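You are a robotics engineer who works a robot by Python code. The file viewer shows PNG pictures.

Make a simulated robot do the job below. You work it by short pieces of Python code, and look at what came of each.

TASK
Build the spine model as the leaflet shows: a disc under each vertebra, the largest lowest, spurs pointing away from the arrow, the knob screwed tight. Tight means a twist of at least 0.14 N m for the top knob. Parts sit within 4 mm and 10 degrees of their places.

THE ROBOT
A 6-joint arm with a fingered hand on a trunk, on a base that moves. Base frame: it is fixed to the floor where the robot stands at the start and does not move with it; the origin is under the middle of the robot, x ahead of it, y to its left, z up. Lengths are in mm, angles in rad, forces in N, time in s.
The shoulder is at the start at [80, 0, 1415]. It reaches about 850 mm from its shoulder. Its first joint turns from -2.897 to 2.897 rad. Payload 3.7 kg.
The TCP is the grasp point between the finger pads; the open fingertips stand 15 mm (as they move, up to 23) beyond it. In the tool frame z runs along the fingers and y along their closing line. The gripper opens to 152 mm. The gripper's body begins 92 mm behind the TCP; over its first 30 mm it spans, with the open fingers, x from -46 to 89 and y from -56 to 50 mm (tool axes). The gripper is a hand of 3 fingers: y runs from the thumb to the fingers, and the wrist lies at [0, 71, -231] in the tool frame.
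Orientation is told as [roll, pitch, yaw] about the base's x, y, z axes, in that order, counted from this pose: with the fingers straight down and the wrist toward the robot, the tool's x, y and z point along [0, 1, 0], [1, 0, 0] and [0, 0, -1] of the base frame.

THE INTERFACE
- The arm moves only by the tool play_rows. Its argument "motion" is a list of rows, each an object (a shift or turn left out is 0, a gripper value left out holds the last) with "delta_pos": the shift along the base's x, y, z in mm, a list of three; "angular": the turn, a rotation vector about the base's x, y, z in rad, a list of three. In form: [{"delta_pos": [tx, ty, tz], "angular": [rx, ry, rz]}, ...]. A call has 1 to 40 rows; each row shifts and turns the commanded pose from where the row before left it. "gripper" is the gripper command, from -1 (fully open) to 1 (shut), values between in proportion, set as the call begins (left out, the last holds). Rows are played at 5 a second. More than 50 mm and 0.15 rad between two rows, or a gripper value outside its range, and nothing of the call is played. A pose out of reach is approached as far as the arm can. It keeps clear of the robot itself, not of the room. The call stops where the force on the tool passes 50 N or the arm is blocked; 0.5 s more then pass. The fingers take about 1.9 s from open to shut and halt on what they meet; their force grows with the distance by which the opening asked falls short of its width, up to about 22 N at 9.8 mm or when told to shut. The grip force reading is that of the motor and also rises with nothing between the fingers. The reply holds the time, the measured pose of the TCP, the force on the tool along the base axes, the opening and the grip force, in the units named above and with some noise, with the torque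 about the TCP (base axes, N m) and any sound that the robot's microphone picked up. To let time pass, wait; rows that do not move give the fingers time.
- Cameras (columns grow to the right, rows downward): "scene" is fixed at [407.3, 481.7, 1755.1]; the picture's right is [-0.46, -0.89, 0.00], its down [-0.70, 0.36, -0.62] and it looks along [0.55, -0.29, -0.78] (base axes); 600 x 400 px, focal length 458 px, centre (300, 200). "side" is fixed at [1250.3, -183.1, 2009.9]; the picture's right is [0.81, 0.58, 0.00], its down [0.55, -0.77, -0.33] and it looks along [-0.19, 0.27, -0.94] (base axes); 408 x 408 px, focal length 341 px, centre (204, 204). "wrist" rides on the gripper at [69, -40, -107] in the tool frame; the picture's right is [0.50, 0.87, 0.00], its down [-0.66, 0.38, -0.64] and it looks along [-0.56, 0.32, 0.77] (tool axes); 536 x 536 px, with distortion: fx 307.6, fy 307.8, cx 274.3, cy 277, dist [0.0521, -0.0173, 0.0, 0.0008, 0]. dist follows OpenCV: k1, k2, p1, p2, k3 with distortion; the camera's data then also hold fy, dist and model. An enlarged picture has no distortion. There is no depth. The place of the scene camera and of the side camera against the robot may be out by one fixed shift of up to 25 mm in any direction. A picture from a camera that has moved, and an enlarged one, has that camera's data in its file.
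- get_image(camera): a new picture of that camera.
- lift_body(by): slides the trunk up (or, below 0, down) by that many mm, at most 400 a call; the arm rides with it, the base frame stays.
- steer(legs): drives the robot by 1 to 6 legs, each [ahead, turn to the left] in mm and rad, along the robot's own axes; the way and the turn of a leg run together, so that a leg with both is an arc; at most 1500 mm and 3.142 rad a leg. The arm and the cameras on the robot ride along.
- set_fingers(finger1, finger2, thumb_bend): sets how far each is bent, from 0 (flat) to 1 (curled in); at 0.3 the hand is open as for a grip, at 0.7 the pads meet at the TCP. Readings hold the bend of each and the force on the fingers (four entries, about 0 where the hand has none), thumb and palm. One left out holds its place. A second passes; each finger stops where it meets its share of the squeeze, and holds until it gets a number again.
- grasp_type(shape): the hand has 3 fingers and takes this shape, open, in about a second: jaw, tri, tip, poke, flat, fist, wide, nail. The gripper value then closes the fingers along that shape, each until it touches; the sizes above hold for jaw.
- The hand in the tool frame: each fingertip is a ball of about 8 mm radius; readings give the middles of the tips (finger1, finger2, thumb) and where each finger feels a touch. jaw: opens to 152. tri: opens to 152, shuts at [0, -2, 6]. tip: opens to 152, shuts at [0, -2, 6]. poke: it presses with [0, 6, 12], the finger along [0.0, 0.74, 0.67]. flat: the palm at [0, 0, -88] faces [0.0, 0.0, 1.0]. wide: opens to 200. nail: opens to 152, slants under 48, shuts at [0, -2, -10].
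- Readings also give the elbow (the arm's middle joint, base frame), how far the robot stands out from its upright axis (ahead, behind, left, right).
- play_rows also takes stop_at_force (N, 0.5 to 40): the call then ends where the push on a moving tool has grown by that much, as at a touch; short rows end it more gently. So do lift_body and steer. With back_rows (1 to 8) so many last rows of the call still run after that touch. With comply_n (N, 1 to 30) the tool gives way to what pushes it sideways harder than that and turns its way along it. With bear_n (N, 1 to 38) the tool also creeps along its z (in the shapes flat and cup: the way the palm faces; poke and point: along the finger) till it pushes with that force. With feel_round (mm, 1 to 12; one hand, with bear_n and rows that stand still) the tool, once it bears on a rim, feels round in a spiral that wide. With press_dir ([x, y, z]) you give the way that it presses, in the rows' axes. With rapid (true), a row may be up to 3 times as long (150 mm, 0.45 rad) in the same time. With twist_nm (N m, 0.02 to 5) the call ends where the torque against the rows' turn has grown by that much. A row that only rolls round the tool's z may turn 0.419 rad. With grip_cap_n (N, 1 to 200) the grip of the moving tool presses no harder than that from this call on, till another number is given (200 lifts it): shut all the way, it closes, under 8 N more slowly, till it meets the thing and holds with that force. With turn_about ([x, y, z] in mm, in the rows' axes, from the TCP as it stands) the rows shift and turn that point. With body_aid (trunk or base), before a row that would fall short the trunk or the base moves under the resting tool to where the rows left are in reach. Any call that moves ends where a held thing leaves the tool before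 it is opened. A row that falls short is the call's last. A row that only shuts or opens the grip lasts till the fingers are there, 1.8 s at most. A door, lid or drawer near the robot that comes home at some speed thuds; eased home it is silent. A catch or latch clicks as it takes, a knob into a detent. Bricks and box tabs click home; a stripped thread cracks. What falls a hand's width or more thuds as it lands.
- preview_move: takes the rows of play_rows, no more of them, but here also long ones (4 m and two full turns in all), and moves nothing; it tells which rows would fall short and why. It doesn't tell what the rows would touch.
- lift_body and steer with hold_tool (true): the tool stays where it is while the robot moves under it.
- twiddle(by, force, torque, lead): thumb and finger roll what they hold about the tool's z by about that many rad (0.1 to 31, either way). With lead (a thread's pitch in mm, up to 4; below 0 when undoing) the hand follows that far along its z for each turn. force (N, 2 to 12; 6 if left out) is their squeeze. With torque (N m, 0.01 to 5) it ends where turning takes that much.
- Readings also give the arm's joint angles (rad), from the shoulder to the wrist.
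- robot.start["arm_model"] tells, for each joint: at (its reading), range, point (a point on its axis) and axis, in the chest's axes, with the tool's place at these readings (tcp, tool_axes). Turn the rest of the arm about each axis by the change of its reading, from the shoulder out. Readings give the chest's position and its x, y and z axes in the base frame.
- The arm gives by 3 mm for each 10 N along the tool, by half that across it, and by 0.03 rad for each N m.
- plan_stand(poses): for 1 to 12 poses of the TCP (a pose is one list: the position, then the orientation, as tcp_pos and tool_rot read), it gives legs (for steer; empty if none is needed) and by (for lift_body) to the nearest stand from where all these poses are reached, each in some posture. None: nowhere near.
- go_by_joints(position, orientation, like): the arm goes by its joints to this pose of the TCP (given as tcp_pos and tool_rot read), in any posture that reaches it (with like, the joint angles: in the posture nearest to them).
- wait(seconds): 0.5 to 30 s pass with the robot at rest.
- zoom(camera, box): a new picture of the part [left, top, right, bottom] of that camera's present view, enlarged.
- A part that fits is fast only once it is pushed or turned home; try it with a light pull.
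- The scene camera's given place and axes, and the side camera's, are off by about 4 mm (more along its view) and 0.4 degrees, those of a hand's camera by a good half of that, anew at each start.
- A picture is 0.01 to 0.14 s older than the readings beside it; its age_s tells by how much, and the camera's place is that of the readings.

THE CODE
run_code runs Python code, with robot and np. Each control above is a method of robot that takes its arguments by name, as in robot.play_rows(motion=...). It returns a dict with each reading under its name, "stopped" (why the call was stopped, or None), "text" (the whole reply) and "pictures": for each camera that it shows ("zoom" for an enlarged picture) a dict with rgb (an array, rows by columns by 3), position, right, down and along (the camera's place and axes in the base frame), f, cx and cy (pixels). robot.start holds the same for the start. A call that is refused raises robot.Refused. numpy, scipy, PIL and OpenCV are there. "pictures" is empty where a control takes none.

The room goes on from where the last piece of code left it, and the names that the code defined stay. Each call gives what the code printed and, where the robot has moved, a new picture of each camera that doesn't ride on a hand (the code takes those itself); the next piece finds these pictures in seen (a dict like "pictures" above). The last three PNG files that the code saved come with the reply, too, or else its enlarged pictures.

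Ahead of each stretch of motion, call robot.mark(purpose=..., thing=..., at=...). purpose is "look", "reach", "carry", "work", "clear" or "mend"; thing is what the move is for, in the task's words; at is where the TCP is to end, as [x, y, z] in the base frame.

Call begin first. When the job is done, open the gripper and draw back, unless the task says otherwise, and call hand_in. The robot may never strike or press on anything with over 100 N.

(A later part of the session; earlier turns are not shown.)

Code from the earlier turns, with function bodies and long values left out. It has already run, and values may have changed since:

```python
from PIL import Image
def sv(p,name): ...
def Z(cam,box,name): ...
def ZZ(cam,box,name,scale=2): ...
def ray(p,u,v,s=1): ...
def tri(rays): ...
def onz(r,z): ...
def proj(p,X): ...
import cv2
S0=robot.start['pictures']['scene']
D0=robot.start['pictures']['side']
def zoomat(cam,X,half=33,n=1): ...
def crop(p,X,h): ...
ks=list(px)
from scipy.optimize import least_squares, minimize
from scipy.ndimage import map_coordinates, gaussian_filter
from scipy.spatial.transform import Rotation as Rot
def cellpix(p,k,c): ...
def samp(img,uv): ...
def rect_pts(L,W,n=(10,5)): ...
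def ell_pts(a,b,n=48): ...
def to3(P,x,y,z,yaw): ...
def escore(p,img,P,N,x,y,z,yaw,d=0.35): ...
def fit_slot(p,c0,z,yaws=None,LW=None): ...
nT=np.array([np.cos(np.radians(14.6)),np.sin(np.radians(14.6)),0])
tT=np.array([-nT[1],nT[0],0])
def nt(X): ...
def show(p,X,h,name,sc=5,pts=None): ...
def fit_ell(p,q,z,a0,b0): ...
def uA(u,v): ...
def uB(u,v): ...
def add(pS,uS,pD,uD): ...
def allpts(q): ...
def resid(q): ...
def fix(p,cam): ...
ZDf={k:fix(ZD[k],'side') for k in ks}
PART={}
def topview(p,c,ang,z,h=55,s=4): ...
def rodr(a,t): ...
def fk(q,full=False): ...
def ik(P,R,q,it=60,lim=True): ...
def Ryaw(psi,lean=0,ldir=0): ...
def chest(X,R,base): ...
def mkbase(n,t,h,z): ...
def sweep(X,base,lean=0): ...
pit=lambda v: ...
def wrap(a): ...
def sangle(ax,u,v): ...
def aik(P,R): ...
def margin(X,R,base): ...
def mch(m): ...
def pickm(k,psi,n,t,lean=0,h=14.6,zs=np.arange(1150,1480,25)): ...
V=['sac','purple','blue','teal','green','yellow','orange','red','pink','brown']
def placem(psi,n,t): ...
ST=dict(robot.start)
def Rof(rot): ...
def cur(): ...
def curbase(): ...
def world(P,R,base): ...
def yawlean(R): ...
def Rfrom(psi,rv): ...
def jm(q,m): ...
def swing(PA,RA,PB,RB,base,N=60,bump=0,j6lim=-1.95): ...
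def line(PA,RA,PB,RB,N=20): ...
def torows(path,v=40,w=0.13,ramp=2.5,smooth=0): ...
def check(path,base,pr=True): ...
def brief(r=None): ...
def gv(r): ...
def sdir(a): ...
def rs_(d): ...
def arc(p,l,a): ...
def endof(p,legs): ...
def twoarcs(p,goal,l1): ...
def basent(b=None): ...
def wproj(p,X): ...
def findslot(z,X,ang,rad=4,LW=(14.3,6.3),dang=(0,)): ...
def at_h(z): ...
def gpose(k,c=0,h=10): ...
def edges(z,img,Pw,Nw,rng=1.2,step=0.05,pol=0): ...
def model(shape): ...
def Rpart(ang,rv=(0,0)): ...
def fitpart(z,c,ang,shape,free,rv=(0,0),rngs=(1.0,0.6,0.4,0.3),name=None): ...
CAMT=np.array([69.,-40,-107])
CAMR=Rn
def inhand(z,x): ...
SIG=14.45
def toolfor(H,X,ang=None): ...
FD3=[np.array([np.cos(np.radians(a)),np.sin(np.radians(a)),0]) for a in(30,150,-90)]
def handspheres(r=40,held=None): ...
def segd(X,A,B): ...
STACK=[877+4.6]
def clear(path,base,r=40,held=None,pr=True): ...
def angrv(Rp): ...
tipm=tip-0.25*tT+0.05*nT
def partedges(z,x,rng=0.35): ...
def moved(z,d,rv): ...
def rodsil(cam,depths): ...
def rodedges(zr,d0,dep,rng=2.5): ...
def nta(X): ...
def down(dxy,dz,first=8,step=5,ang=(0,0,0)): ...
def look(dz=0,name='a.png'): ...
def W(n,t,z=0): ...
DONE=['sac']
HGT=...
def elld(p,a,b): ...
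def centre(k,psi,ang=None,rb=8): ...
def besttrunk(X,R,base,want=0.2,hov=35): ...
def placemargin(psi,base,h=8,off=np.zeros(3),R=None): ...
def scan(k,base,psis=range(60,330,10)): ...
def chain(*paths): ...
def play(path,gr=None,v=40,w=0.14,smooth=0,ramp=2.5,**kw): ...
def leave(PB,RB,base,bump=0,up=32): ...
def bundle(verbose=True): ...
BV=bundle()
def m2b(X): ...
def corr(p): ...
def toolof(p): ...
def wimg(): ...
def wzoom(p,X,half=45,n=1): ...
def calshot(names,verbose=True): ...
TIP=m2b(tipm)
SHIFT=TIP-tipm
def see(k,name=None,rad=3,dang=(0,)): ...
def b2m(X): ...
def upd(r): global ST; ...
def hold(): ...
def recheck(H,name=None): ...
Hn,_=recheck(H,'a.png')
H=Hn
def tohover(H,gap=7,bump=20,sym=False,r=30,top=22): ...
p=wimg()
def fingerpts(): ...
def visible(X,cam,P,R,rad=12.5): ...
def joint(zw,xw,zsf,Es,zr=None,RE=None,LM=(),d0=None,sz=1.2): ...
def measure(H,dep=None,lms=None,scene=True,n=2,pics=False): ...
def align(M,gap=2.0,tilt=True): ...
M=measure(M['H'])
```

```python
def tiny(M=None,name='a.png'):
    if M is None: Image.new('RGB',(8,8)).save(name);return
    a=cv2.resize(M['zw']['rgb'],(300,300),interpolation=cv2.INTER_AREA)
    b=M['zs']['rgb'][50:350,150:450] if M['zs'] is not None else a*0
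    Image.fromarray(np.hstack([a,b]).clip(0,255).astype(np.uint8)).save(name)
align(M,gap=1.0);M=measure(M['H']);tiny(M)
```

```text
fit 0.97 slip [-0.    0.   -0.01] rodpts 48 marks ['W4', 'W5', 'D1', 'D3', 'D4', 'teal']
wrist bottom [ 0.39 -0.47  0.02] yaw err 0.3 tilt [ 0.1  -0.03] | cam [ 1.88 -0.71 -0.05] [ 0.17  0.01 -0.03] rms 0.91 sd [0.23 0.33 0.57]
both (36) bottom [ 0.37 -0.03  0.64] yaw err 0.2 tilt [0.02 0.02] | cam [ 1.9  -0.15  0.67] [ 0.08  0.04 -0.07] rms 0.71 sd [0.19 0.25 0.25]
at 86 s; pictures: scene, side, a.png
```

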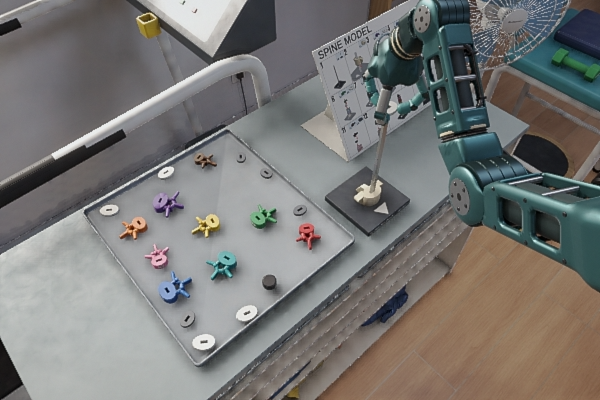

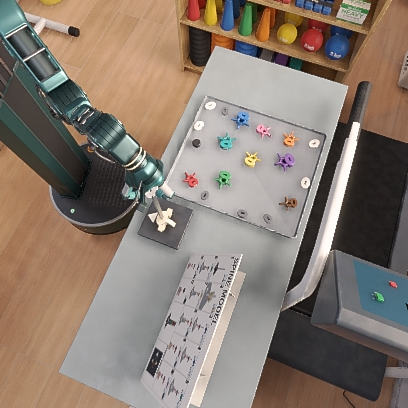

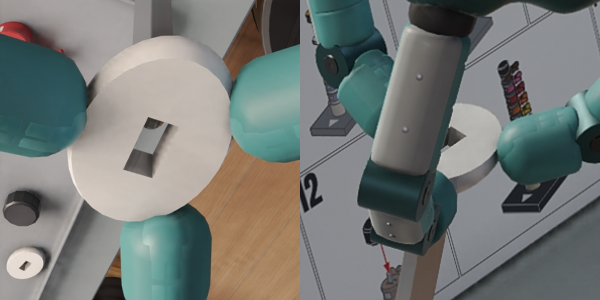

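```python
def slide(n0=0,t0=0,slow=22,total=62,f=2.0):
    rows=[dict(delta_pos=W(n0*w,t0*w,-2).tolist()) for w in(0.5,0.5)]+[dict(delta_pos=[0,0,-2.]) for i in range(int(slow/2)-2)]
    n=int(np.ceil((total-slow)/5));rows+=[dict(delta_pos=[0,0,-(total-slow)/n]) for i in range(n)]
    z0=cur()[0][2];r=upd(robot.play_rows(motion=rows,stop_at_force=f));brief();print('went down %.1f'%(z0-cur()[0][2]));return r
r=slide(-0.15);hold();Hn,_=recheck(M['H'],'a.png')
```

```text
t 88.8 stop stopped in row 9: the force on the tool changed by as much as was asked; the commanded pose now lies on the row's line, as far along as the tool got tcp [ 935.7   -1.3 1147.2] psi -173.1 lean [-0.46  0.93] F [0.5, -0.6, -0.3] w 33.4 gf 5.2 ff [2.8, 3.2, 0.1, 0.0, 4.3, 0.1] q [0.693, 0.761, 0.0, 1.438, 0.216, -1.546, 2.854] chest [317.3, 71.3, 1477.8]
went down 13.7
   w 33.4 ff [2.8, 3.2, 0.1, 0.0, 4.3, 0.1] tips [[20.6, 12.0, -10.0], [-19.6, 11.1, -9.6], [0.4, -27.2, -10.7]] touch [[18.1, 5.2, -7.3], [-16.4, 6.0, -7.0], [0.0, -20.9, -10.6]]
slip [ 0.14 -0.04 -0.21] [ 0.03  0.4  -0.06] fit 0.92 c [ 1.44 -4.54 -9.  ]
at 89 s; pictures: scene, side, a.png
```

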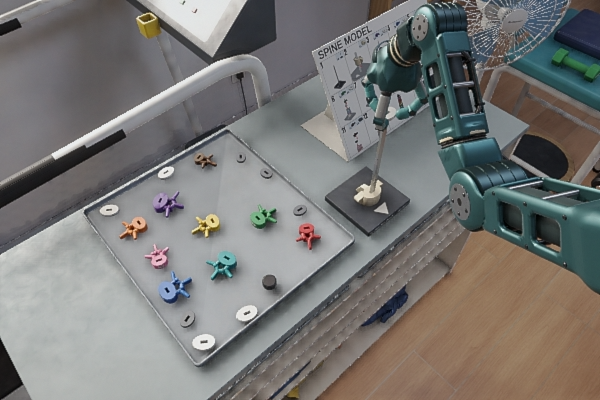

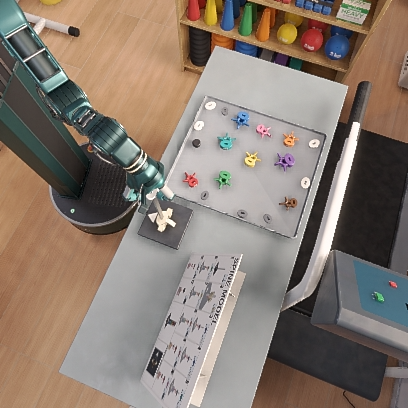

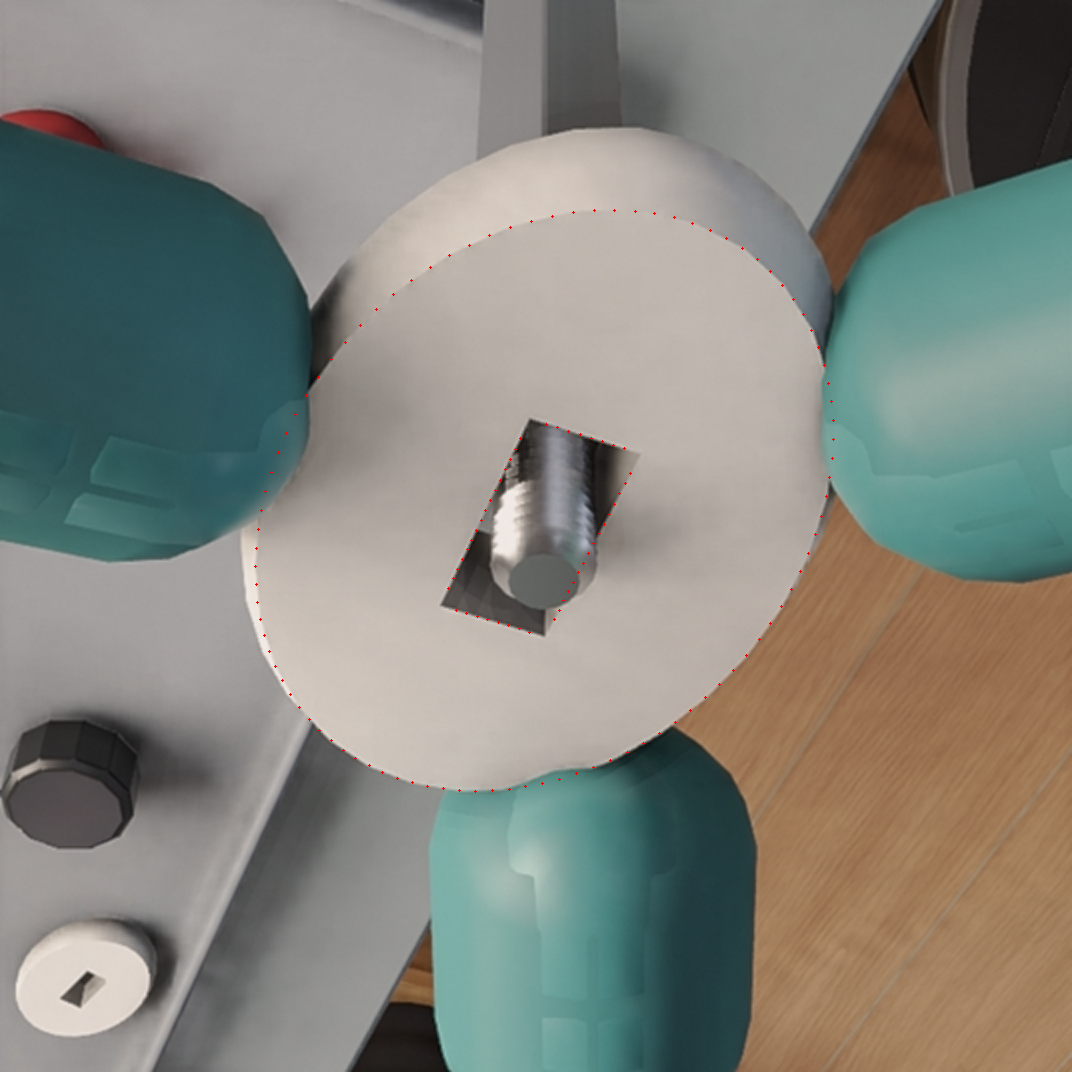

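```python
M=measure(Hn)
z=M['zw'];xw=M['xw']
for dz in(4.0,4.7,5.4):print(dz,nta(xw[:3]-onz(ray(z,544,581,2),xw[2]+dz)))
p=M['p'];zz=wzoom(p,xw[:3]+[0,0,2],45,3);im=cv2.resize(zz['rgb'].clip(0,255).astype(np.uint8),None,fx=2,fy=2,interpolation=cv2.INTER_CUBIC)
t=np.linspace(0,2*np.pi,40)
for dz,rr in((4.7,1.9),(3.7,2.85),(0,2.85)):
    for q in proj(zz,xw[:3]+np.c_[rr*np.cos(t),rr*np.sin(t),dz+0*t]):cv2.circle(im,(int(q[0]*2),int(q[1]*2)),1,(255,0,0),-1)
Image.fromarray(im).save('a.png')
```

```text
fit 0.92 slip [ 0.   -0.   -0.01] rodpts 48 marks ['W4', 'D1', 'D3', 'D4', 'teal']
wrist bottom [  0.48  -0.09 -13.19] yaw err 0.4 tilt [-0.32 -0.16] | cam [ 2.1  -0.83 -0.98] [0.13 0.04 0.03] rms 1.13 sd [0.25 0.34 0.59]
both (38) bottom [  0.47   0.17 -12.84] yaw err 0.3 tilt [-0.37 -0.11] | cam [ 2.11 -0.5  -0.56] [0.07 0.05 0.01] rms 0.87 sd [0.2  0.25 0.25]
4.0 [ 0.43 -0.11 -4.  ]
4.7 [ 0.21  0.44 -4.7 ]
5.4 [-0.    0.98 -5.4 ]
at 89 s; pictures: a.png
```

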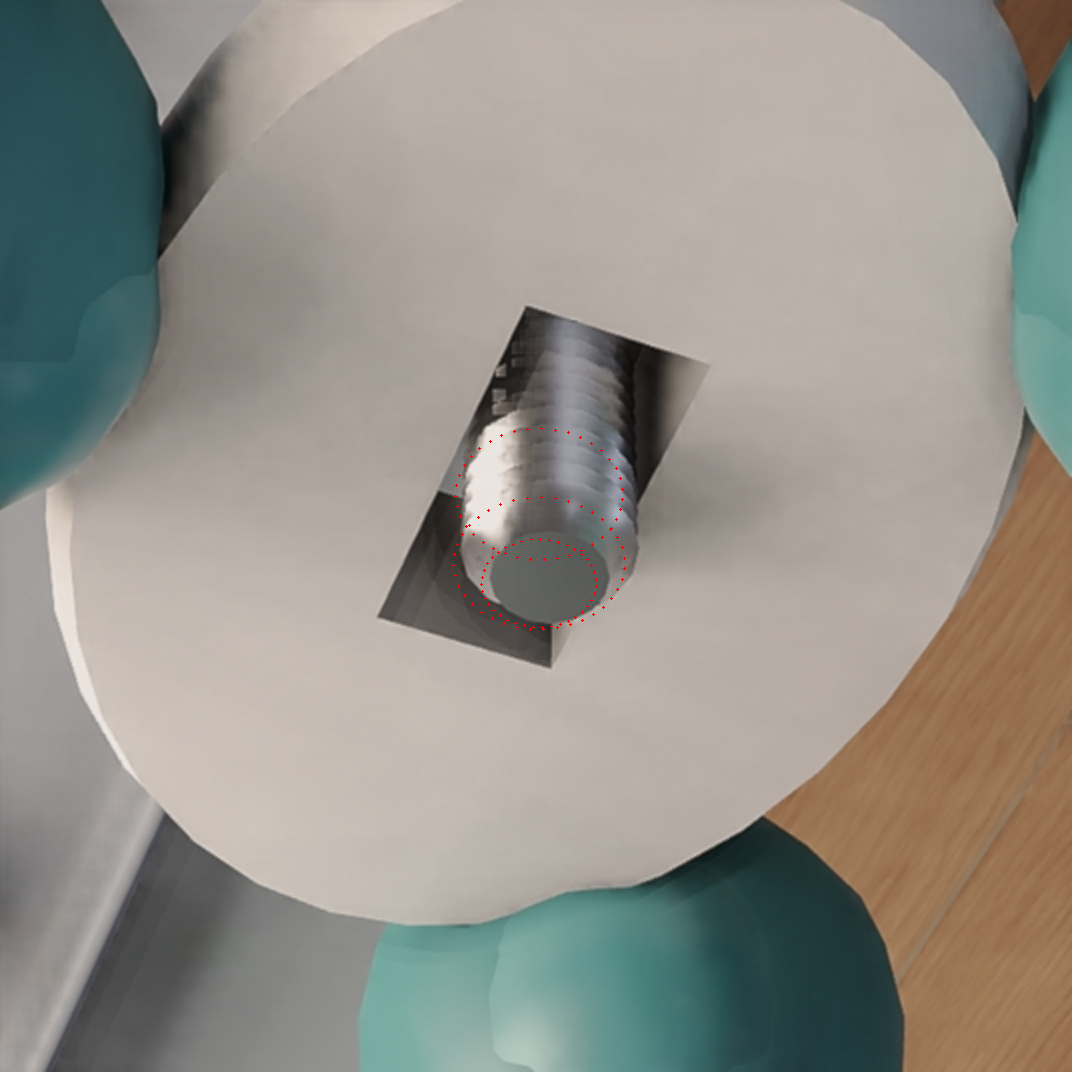

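```python
rows=[dict(delta_pos=W(-0.35,0,-0.3).tolist()),dict(delta_pos=W(-0.3,0,-0.4).tolist()),dict(delta_pos=W(-0.1,0,-0.7).tolist())]+[dict(delta_pos=[0,0,-v]) for v in(1.2,2,2,3,4,5,5,5,5,5,5,4,2)]
z0=cur()[0][2];r=upd(robot.play_rows(motion=rows,stop_at_force=2.5));brief();print(z0-cur()[0][2]);hold()
Hn,_=recheck(M['H'],'a.png')
```

```text
t 92.1 stop stopped in row 14: the force on the tool changed by as much as was asked; the commanded pose now lies on the row's line, as far along as the tool got tcp [ 934.6   -0.6 1112.2] psi -173.2 lean [-0.47  1.04] F [1.7, 0.0, -2.6] w 33.0 gf 5.0 ff [1.9, 1.9, 0.0, 0.0, 4.4, 0.0] q [0.691, 0.707, 0.0, 1.398, 0.216, -1.456, 2.834] chest [318.4, 70.8, 1477.4]
35.0
   w 33.0 ff [1.9, 1.9, 0.0, 0.0, 4.4, 0.0] tips [[20.0, 11.9, -10.2], [-18.7, 10.7, -11.3], [0.4, -27.3, -9.6]] touch [[18.5, 4.7, -3.2], [-16.1, 3.6, -3.5], [1.5, -21.6, -8.8]]
slip [-0.61  2.63 -3.24] [ -7.48   3.76 -24.65] fit 0.76 c [  0.83  -1.91 -12.25]
at 92 s; pictures: scene, side, a.png
```

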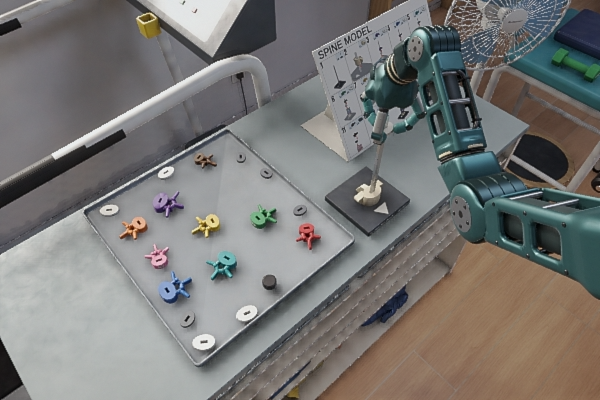

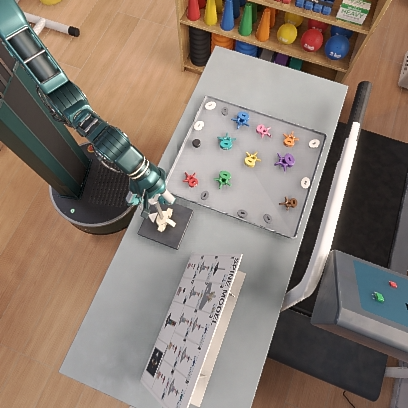

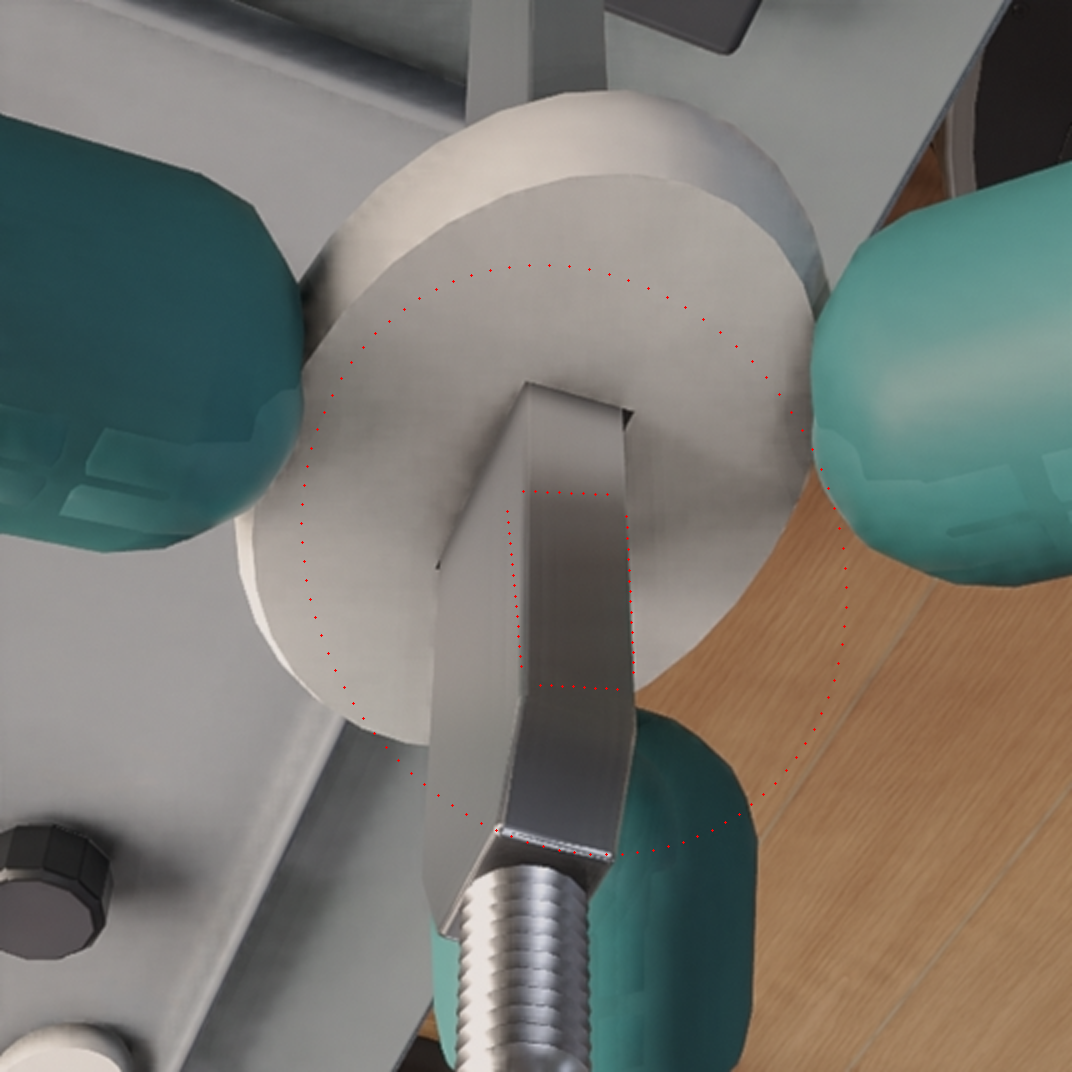

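```python
robot.mark(purpose='clear',thing='white disc',at=(cur()[0]+[0,0,70]).round().tolist())
def letgo(op=62):
    r=upd(robot.play_rows(motion=[dict(delta_pos=[0,0,0])],gripper=1-2*op/152));brief();hold()
def stackpic(name='a.png'):
    z=robot.zoom(camera='scene',box=[305,95,455,225])['pictures']['zoom']
    X=np.r_[tipm[:2],STACK[0]-SHIFT[2]];z2=zoomat('scene',X,33,2)
    Image.fromarray(np.hstack([z['rgb'][:,150:480],z2['rgb'][:,100:500]]).astype(np.uint8)).save(name);return fix(z2,'scene')
letgo();z2=stackpic()
```

```text
t 93.8 stop None tcp [ 934.1   -0.3 1113.9] psi -173.1 lean [-0.46  0.93] F [0.5, 0.1, -0.8] w 61.7 gf 0.1 ff [0.0, 0.0, 0.1, 0.0, 0.0, 0.1] q [0.693, 0.707, 0.0, 1.4, 0.218, -1.457, 2.834] chest [317.3, 71.9, 1477.0]
   w 61.7 ff [0.0, 0.0, 0.1, 0.0, 0.0, 0.1] tips [[33.9, 20.1, -1.7], [-34.2, 19.2, -0.8], [-0.2, -39.1, -0.9]] touch None
at 94 s; pictures: scene, side, a.png
```

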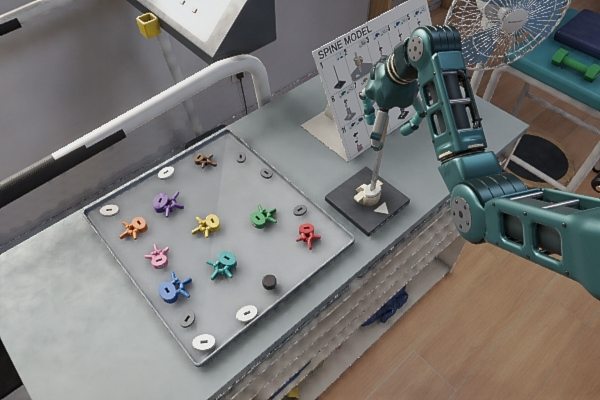

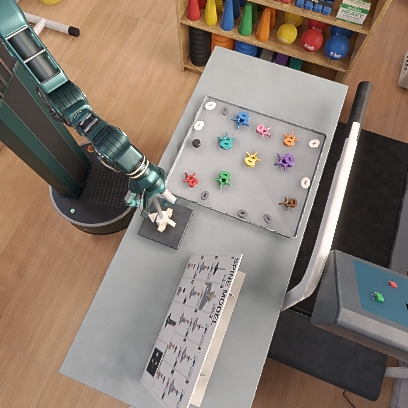

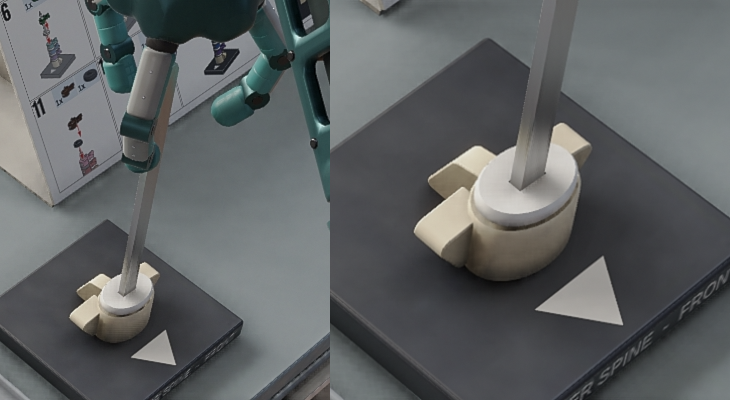

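```python
DONE.append('W3');STACK[0]+=8
def toolray(u,v):
    x=(u-274.3)/307.6;y=(v-277)/307.8;xu,yu=x,y
    for i in range(8):r2=xu*xu+yu*yu;k=1+0.0521*r2-0.0173*r2*r2;xu,yu=x/k,y/k
    return CAMT+BV[6:9]+[0,0,-2],CAMR@np.array([xu,yu,1])
for nm,uv in dict(nailDIP=(145,209),nailPIP=(32,241),jaw76DIP=(146,207),jaw76PIP=(38,241),jaw53DIP=(172,217),jaw53PIP=(68,243)).items():
    o,d=toolray(*uv);X=o+d*(9.5-o[0])/d[0];print(nm,X)
# tray rim from both fixed cameras
S0f=fix(S0,'scene');D0f=fix(D0,'side')
def rimprofile(A,B,names):
    pass
cor={'fr':(863,104.5),'fl':(757.5,519),'bl':(1231,640),'br':(1344,224)}
ims=[]
for k,c in cor.items():
    X=np.r_[c,872.];ims.append(np.hstack([topview(fix(zoomat(cam,X,33 if cam=='scene' else 34,2),cam),X,SIG+0.15,872.5,h=50,s=3) for cam in('scene','side')]))
    print(k,nt(X))
Image.fromarray(np.vstack([np.hstack(ims[:2]),np.hstack(ims[2:])])).save('a.png')
```

```text
nailDIP [  9.5  -52.83 -20.15]
nailPIP [  9.5  -68.05 -50.09]
jaw76DIP [  9.5  -52.92 -18.89]
jaw76PIP [  9.5  -67.21 -49.45]
jaw53DIP [  9.5  -44.78 -17.87]
jaw53PIP [  9.5  -62.45 -46.63]
fr [ 861.47 -116.41  872.  ]
fl [863.86 311.3  872.  ]
bl [1352.57  309.04  872.  ]
br [1357.06 -122.01  872.  ]
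at 94 s; pictures: a.png
```

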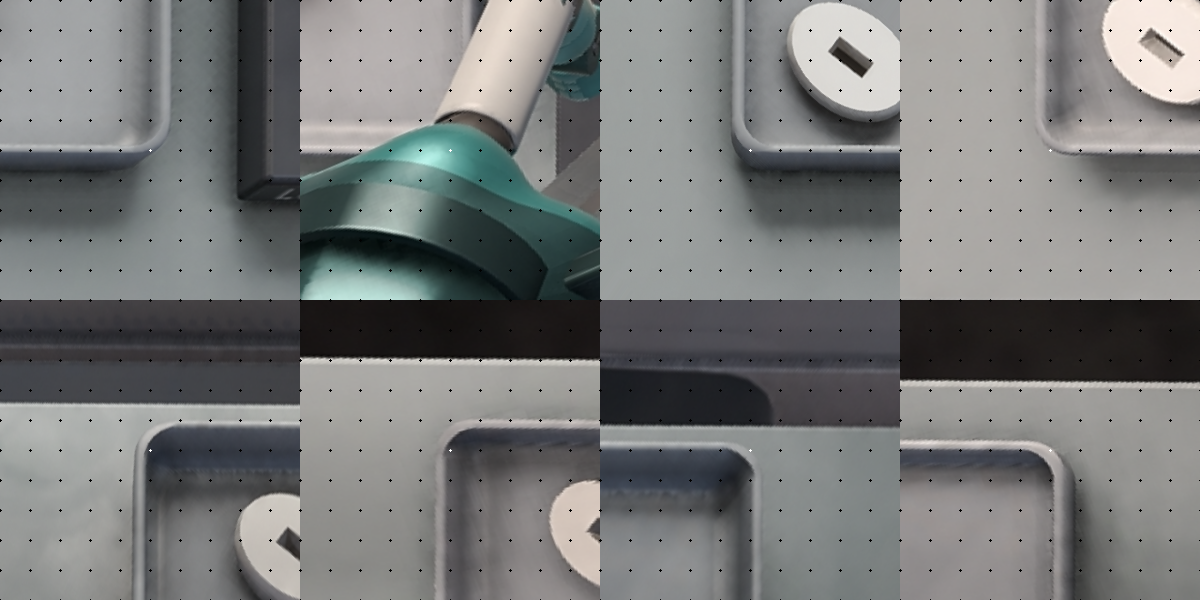

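```python
FLOOR=866.5
def vgrasp(k,psi,c=None,ang=None):
    c=m2b(PART[k]['c']) if c is None else c;ang=PART[k]['ang'] if ang is None else ang
    return np.r_[c[:2],FLOOR+max(11,HGT[k]*0.55)+6]
def vplace(psi,base,h=20,R=None):
    bb=(base[0],base[1],base[2],1477);R=Ryaw(psi) if R is None else R
    return min(margin(TIP+[0,0,z],R,bb)[0] for z in(h*.55+6+12,-30))
def bt(X,R,base):
    return max((min(margin(X,R,(*base[:3],z))[0],margin(X+[0,0,30],R,(*base[:3],z))[0]),z) for z in np.arange(1476,1150,-20))
for k in['blue','teal','green','yellow','orange','red','pink']:
    res=[]
    for o in(120,240):
        for rho in(0,-6,6):
            for n in(320,335,350,365,380,400,420,440,460,480,500):
                for t in range(-40,181,20):
                    b=mkbase(n,t,20,0);m2=vplace(SIG+o+rho,b)
                    if m2<0.04:continue
                    m1,z=bt(vgrasp(k,0),Ryaw(PART[k]['ang']+o+rho),b)
                    if m1>0.02:res.append((round(min(m1,m2),2),o,rho,n,t,round(m1,2),round(m2,2),z))
    res.sort(reverse=True);print(k,[tuple(float(v) for v in r) for r in res[:3]],'| rho 0:',[tuple(float(v) for v in r) for r in res if r[2]==0][:3])
```

```text
blue [(0.11, 240.0, -6.0, 350.0, 80.0, 0.15, 0.11, 1156.0), (0.09, 240.0, -6.0, 365.0, 100.0, 0.34, 0.09, 1176.0), (0.08, 240.0, -6.0, 350.0, 60.0, 0.08, 0.08, 1156.0)] | rho 0: [(0.05, 240.0, 0.0, 350.0, 60.0, 0.14, 0.05, 1156.0), (0.04, 240.0, 0.0, 350.0, 80.0, 0.21, 0.04, 1156.0)]
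teal [(0.43, 120.0, -6.0, 320.0, 60.0, 0.43, 0.43, 1196.0), (0.42, 120.0, -6.0, 320.0, 80.0, 0.44, 0.42, 1176.0), (0.4, 120.0, -6.0, 335.0, 60.0, 0.46, 0.4, 1256.0)] | rho 0: [(0.36, 120.0, 0.0, 320.0, 20.0, 0.42, 0.36, 1156.0), (0.35, 120.0, 0.0, 320.0, 0.0, 0.4, 0.35, 1156.0), (0.34, 120.0, 0.0, 320.0, 40.0, 0.43, 0.34, 1156.0)]
green [(0.13, 240.0, -6.0, 335.0, 60.0, 0.24, 0.13, 1156.0), (0.11, 240.0, -6.0, 350.0, 80.0, 0.36, 0.11, 1176.0), (0.11, 240.0, -6.0, 335.0, 40.0, 0.24, 0.11, 1156.0)] | rho 0: [(0.1, 240.0, 0.0, 320.0, 20.0, 0.13, 0.1, 1156.0), (0.07, 240.0, 0.0, 335.0, 40.0, 0.28, 0.07, 1156.0), (0.07, 240.0, 0.0, 320.0, 0.0, 0.13, 0.07, 1156.0)]
yellow [(0.22, 120.0, -6.0, 400.0, 180.0, 0.24, 0.22, 1156.0), (0.22, 120.0, -6.0, 400.0, 160.0, 0.23, 0.22, 1196.0), (0.2, 120.0, -6.0, 420.0, 140.0, 0.23, 0.2, 1296.0)] | rho 0: [(0.19, 120.0, 0.0, 400.0, 60.0, 0.19, 0.2, 1256.0), (0.18, 120.0, 0.0, 420.0, 40.0, 0.18, 0.18, 1316.0), (0.18, 120.0, 0.0, 400.0, 80.0, 0.22, 0.18, 1236.0)]
orange [(0.1, 120.0, -6.0, 500.0, 100.0, 0.13, 0.1, 1156.0), (0.1, 120.0, -6.0, 500.0, 80.0, 0.1, 0.11, 1156.0), (0.09, 120.0, -6.0, 500.0, 120.0, 0.16, 0.09, 1156.0)] | rho 0: [(0.05, 120.0, 0.0, 500.0, 60.0, 0.06, 0.05, 1156.0), (0.02, 120.0, 0.0, 500.0, 40.0, 0.02, 0.05, 1156.0)]
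red [(0.23, 120.0, -6.0, 320.0, -40.0, 0.23, 0.26, 1296.0), (0.22, 120.0, -6.0, 380.0, 20.0, 0.23, 0.22, 1396.0), (0.22, 120.0, -6.0, 365.0, 0.0, 0.25, 0.22, 1376.0)] | rho 0: [(0.21, 120.0, 0.0, 380.0, 0.0, 0.22, 0.21, 1396.0), (0.21, 120.0, 0.0, 365.0, -20.0, 0.22, 0.21, 1376.0), (0.21, 120.0, 0.0, 350.0, -40.0, 0.23, 0.21, 1356.0)]
pink [(0.13, 120.0, -6.0, 460.0, 160.0, 0.15, 0.13, 1236.0), (0.12, 120.0, -6.0, 480.0, 120.0, 0.14, 0.12, 1276.0), (0.12, 120.0, -6.0, 460.0, 140.0, 0.12, 0.14, 1216.0)] | rho 0: [(0.09, 120.0, 0.0, 460.0, 80.0, 0.09, 0.09, 1156.0), (0.08, 120.0, 0.0, 480.0, 60.0, 0.1, 0.08, 1236.0), (0.08, 120.0, 0.0, 480.0, 40.0, 0.09, 0.08, 1196.0)]
at 94 s; pictures: none, as the robot has not moved
```

```python
print('purple pick psi 232')
for n in(532,520,505):print(n,[(t,)+tuple(np.round(bt(vgrasp('purple',0),Ryaw(231.7),mkbase(n,t,20,0)),2).tolist()) for t in(20,50,80,110,140)])
spot=m2b(958*nT+48*tT+[0,0,881])
for n,t in[(525,80),(480,70),(440,60),(420,60),(400,60),(380,70),(350,90)]:
    b=mkbase(n,t,20,0);s='%d %d place %.2f |'%(n,t,vplace(134.45,b))
    for sp in(280,290,300,310,320):
        X=vgrasp('purple',0,spot);zs=np.arange(1476,1150,-20)
        m,z=max((min(margin(X+[0,0,dz],Ryaw(sp+o),(*b[:3],z))[0] for dz in(0,30) for o in(0,120)),z) for z in zs);s+=' %d: %.2f@%d'%(sp,m,z)
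    print(s)
```

```text
purple pick psi 232
532 [(20, 0.18, 1156.0), (50, 0.2, 1156.0), (80, 0.22, 1156.0), (110, 0.22, 1156.0), (140, 0.2, 1156.0)]
520 [(20, 0.06, 1156.0), (50, 0.08, 1156.0), (80, 0.1, 1156.0), (110, 0.1, 1156.0), (140, 0.08, 1156.0)]
505 [(20, -0.09, 1156.0), (50, -0.06, 1156.0), (80, -0.05, 1156.0), (110, -0.05, 1156.0), (140, -0.07, 1156.0)]
525 80 place 0.00 | 280: -0.20@1476 290: -0.15@1476 300: -0.09@1476 310: -0.07@1476 320: -0.14@1476
480 70 place 0.07 | 280: -0.11@1476 290: -0.07@1476 300: -0.02@1476 310: 0.02@1476 320: -0.03@1476
440 60 place 0.14 | 280: -0.05@1456 290: -0.02@1456 300: 0.02@1476 310: 0.09@1476 320: 0.02@1476
420 60 place 0.16 | 280: -0.04@1436 290: -0.02@1436 300: 0.01@1436 310: 0.06@1436 320: 0.01@1436
400 60 place 0.20 | 280: -0.11@1416 290: -0.05@1416 300: 0.01@1416 310: 0.06@1416 320: 0.02@1416
380 70 place 0.22 | 280: -0.10@1376 290: -0.05@1376 300: -0.03@1376 310: 0.01@1396 320: -0.03@1376
350 90 place 0.26 | 280: -0.10@1296 290: -0.10@1316 300: -0.03@1316 310: -0.03@1316 320: -0.06@1316
at 94 s; pictures: none, as the robot has not moved
```

```python
def along(n):
    b=curbase();L=(n-basent()[0])/np.cos(b[2]-np.radians(14.6));return L,(*endof(b[:3],[[L,0]]),b[3])
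def vcentre(k,psi,ang=None):
    """hand's middle for a vertebra: one finger at its front, two on the rear flanks"""
    off,rg=centre(k,psi,ang);ang=PART[k]['ang'] if ang is None else ang
    return off-2.0*sdir(ang),rg
def reach(k,psi,X,ropen,thing,legs=None,bn=None,want=0.15,hov=35,bump=25,up=32,R=None,fromrod=True):
    """leave the rod, swing to above X (seen from the stand bn), drive, lower the trunk"""
    b=curbase();bn=b if bn is None else bn;R=Ryaw(psi) if R is None else R
    m,zt=besttrunk(X,R,bn,want,hov);print('pick margin %.2f trunk %d'%(m,zt));assert m>0.03
    PB,RB=world(*chest(X+[0,0,hov],R,(*bn[:3],zt)),b)
    for bp in(bump,bump+25,bump+50,bump+80):
        if fromrod:p1,p2=leave(PB,RB,b,bump=bp,up=up);path=chain(p1,p2)
        else:p2=path=swing(*cur(),PB,RB,b,N=90,bump=bp)
        cl=clear(p2,b,ropen,pr=False)
        if cl['rod']>10 and cl['stack']>10 and cl['floor']>24:break
    m=check(path,b);print(bp,{k:round(float(v)) for k,v in cl.items() if v<1e8})
    assert m>0.0 and cl['rod']>8 and cl['stack']>8 and cl['leaf']>30 and cl['floor']>20
    if legs:
        pp=[];p0=np.array(b[:3]);Pc,Rc=chest(PB,RB,b)
        for l,a in legs:
            for s in np.linspace(0,1,8):
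                bb=(*arc(p0,l*s,a*s),b[3]);pp.append(clear([world(Pc,Rc,bb)],bb,ropen,pr=False));assert basent(bb)[0]<534
            p0=arc(p0,l,a)
        c2={k:round(min(q[k] for q in pp)) for k in pp[0]};print('drive',c2);assert min(c2.values())>15 and np.abs(p0-bn[:3]).max()<1
    robot.mark(purpose='reach',thing=thing,at=np.round(X).tolist())
    r=play(path,gr=gv(ropen),smooth=1);assert r['stopped'] is None
    if legs:
        r=upd(robot.steer(legs=legs));print('base',basent(),r['stopped']);assert r['stopped'] is None
        m,zt2=besttrunk(X,R,curbase(),want,hov);print('now margin %.2f trunk %d'%(m,zt2))
    dz=float(min(zt-curbase()[3],0))
    if dz<-5:r=upd(robot.lift_body(by=dz));brief()
    print('hover error',cur()[0]-X-[0,0,hov])
k='purple';psi=PART[k]['ang']+360;off,rg=vcentre(k,psi);print(off,rg)
X=vgrasp(k,psi)+off;L,bn=along(526);print(L,basent(bn),besttrunk(X,Ryaw(psi),bn,0.1))
upd(robot.grasp_type(shape='jaw'))
reach(k,psi,X,rg+7,'purple vertebra',legs=[[float(L),0]],bn=bn,want=0.1)
x,p=see(k,'a.png');sv(p,'w.png')
```

```text
[-0.63 -0.8   0.  ] 27.925876880027026
205.0460859305627 [526.    31.    26.25] (np.float64(0.10348278981611997), np.int64(1186))
pick margin 0.10 trunk 1186
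margin min 0.123 end 0.135, max joint step 0.02, max lean 1.0, zmin 1114 q end [ 0.12  1.22  0.66  0.37 -1.29  2.58]
25 {'rod': 24, 'leaf': 230, 'rail': 353, 'floor': 312, 'stack': 249}
drive {'rod': 307, 'leaf': 363, 'rail': 200, 'floor': 329, 'stack': 403}
t 98.4 stop None tcp [ 991.6  360.2 1210.1] psi -128.2 lean [-0.03 -0.13] F [-0.7, 0.1, 0.4] w 54.5 gf 0.1 ff [0.0, 0.1, 0.0, 0.1, 0.0, 0.0] q [0.12, 1.216, 0.0, 0.672, 0.367, -1.288, 2.583] chest [317.2, 72.3, 1477.0]
base [518.98  29.43  26.48] None
now margin 0.07 trunk 1136
t 104.2 stop None tcp [1171.2  451.9  918.3] psi -128.1 lean [ 0.05 -0.12] F [0.1, -0.3, 0.3] w 54.5 gf 0.0 ff [0.0, 0.0, 0.1, 0.0, 0.0, 0.0] q [0.12, 1.218, 0.0, 0.668, 0.367, -1.286, 2.581] chest [499.0, 162.0, 1185.8]
hover error [-4.04  0.52 -0.75]
purple seen [-0.96 -1.65  0.  ] ang -0.3 shape [24.1  16.53 14.55  6.54] score 23 fit 0.84
at 104 s; pictures: scene, side, a.png, w.png
```

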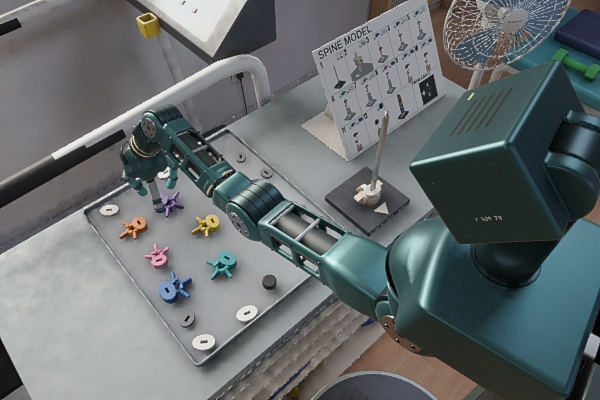

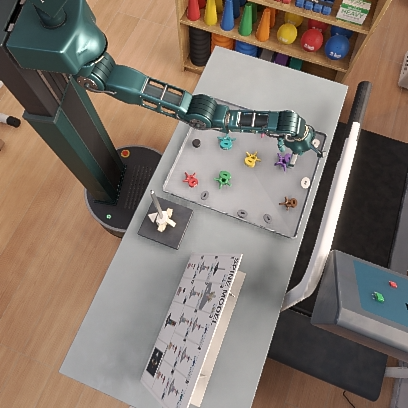

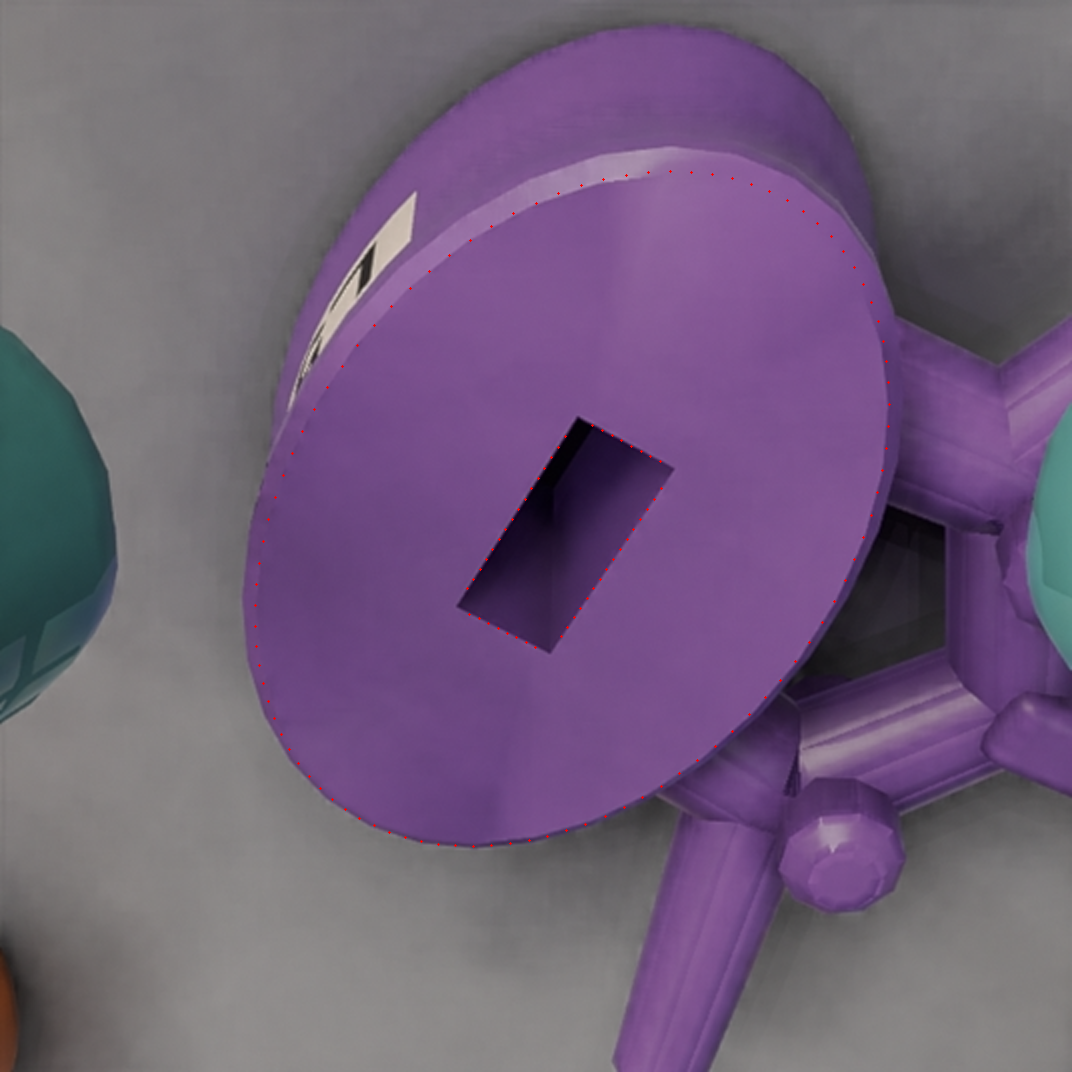

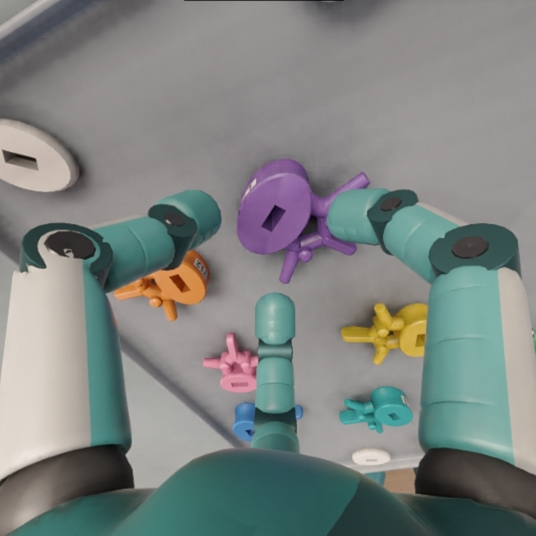

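```python
ims=[]
for kk in['purple','blue','green','yellow','orange','red','pink','brown']:
    a=PART[kk]['ang'];o,r_=vcentre(kk,a);im=topview(ZDf[kk],PART[kk]['c'],a,PART[kk]['c'][2]-3,h=50,s=3)
    for rr,col in((r_+7,(255,0,0)),):
        for d in(60,-60,180):
            X_=o+rr*sdir(a+d);V_=X_@sdir(a);U_=X_@sdir(a-90);cv2.circle(im,(int((U_+50)*3),int((50-V_)*3)),27,col,1)
    ims.append(im);print(kk,round(r_,1),round(o@sdir(a),1))
Image.fromarray(np.vstack([np.hstack(ims[:4]),np.hstack(ims[4:])])).save('a.png')
```

```text
purple 27.9 1.0
blue 27.0 0.6
green 25.8 0.4
yellow 24.9 0.1
orange 24.1 -0.0
red 23.3 0.0
pink 22.8 -0.4
brown 21.8 -0.5
at 104 s; pictures: a.png
```

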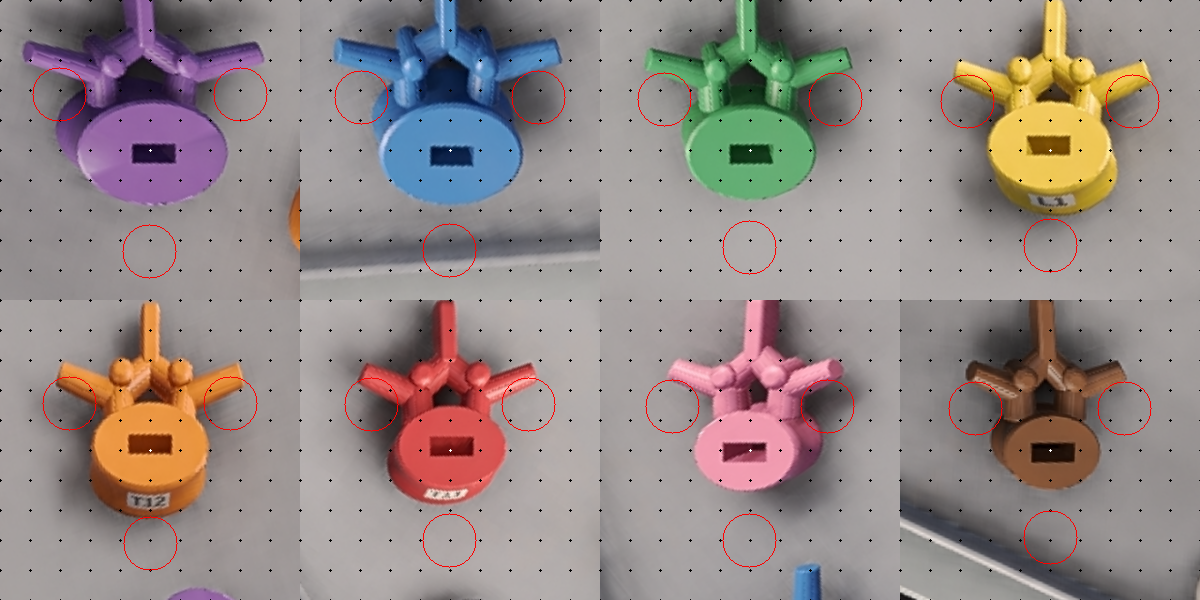

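```python
def normshape(x,p):
    """rescale a level fit so that the slot has its true size"""
    s=21.15/(x[8]+x[9]);y=x.copy();y[:3]=p['position']+(x[:3]-p['position'])*s;y[6:]*=s;return y
def vopen(k):
    a,b=PART[k]['ab'];y=b*0.78-1.0 if k in('purple','blue','teal','green') else b*0.75-1.5
    xs_=np.arange(15,45,0.1);x=xs_[np.argmax([elld([u,y],a+0.5,b+0.5)>11.3 for u in xs_])]
    r=x/0.866;return r,y-0.5*r
print({k:np.round(vopen(k),1).tolist() for k in V[1:]})
def descend(Xg,Rg,p,f=3,gr=None,extra=0,step=5):
    P,R=toolof(p);dP=Xg-P;kw={} if gr is None else dict(gripper=gr)
    rows=down(dP,-dP[2]+extra,first=min(12,-dP[2]*.35),step=step,ang=Rot.from_matrix(Rg@R.T).as_rotvec())
    r=upd(robot.play_rows(motion=rows,stop_at_force=f,**kw));brief();return r
def grip(k,x1,cap,bear=None,name='a.png',gr=1):
    kw={} if bear is None else dict(bear_n=bear)
    r=upd(robot.play_rows(motion=[dict(delta_pos=[0,0,0])],gripper=gr,grip_cap_n=cap,**kw));brief();hold()
    p=wimg();z=wzoom(p,x1[:3],78,2);c,a,s=findslot(z,x1[:3],x1[3],rad=9,dang=(-6,0,6),LW=tuple(x1[8:]))
    x2,e,fr=fitpart(z,c,a,x1[6:],[0,1,2,3,4,5],rngs=(1.5,1,.6,.4,.3),name=name)
    H=inhand(z,x2);H['h']=HGT[k];H['k']=k;print('moved',x2[:3]-x1[:3],'turned %.1f'%(x2[3]-x1[3]),'tilt',x2[4:6],'fit %.2f'%fr,'in hand',H['c']);return H
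ro,c_=vopen(k);Xg=vgrasp(k,psi,x[:3])+c_*sdir(x[3]);print(margin(Xg,Ryaw(psi),curbase()))
r=descend(Xg,Ryaw(x[3]),p,gr=gv(ro));hold()
x1,p=see(k);sv(p,'w.png');print(toolof(p)[0]-x1[:3])
if r['stopped'] is None: H=grip(k,normshape(x1,p),8,gr=gv(16))
```

```text
{'purple': [38.2, -7.2], 'blue': [36.3, -6.6], 'teal': [35.3, -6.5], 'green': [35.0, -6.7], 'yellow': [34.1, -7.7], 'orange': [33.0, -7.7], 'red': [32.4, -8.0], 'pink': [31.2, -7.4], 'brown': [30.0, -7.5]}
(np.float64(0.02631558435601505), array([ 0.12,  1.27,  0.  ,  0.42,  0.39, -1.11,  2.51]))
t 106.4 stop None tcp [1180.3  457.8  885.4] psi -128.5 lean [ 0.06 -0.2 ] F [-0.3, 0.4, 0.0] w 60.7 gf 0.0 ff [0.0, 0.0, 0.0, 0.0, 0.0, 0.0] q [0.115, 1.283, 0.0, 0.396, 0.389, -1.087, 2.515] chest [499.2, 162.1, 1185.8]
   w 60.7 ff [0.0, 0.0, 0.0, 0.0, 0.0, 0.0] tips [[33.0, 18.5, 5.6], [-33.1, 19.4, 6.2], [-0.2, -37.6, 6.0]] touch None
purple seen [-1.16 -0.72  0.  ] ang -0.1 shape [24.06 16.76 14.71  6.63] score 22 fit 0.98
[5.8  5.44 0.7 ]
t 107.7 stop None tcp [1180.2  458.   885.4] psi -128.5 lean [ 0.06 -0.2 ] F [0.3, 1.2, 0.1] w 38.4 gf 7.9 ff [6.1, 5.9, 0.0, 0.0, 4.8, 0.1] q [0.113, 1.283, 0.0, 0.394, 0.389, -1.087, 2.515] chest [499.1, 162.1, 1185.8]
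   w 38.4 ff [6.1, 5.9, 0.0, 0.0, 4.8, 0.1] tips [[24.7, 14.1, 5.1], [-23.4, 14.4, 6.1], [0.6, -23.7, 5.1]] touch [[19.2, 10.0, 5.9], [-19.0, 10.0, 6.0], [-0.6, -18.3, 5.0]]
moved [4.03 6.36 0.43] turned 0.0 tilt [ 0.41 -0.64] fit 0.96 in hand [-1.05 -0.06 -0.69]
at 108 s; pictures: scene, side, w.png, a.png
```

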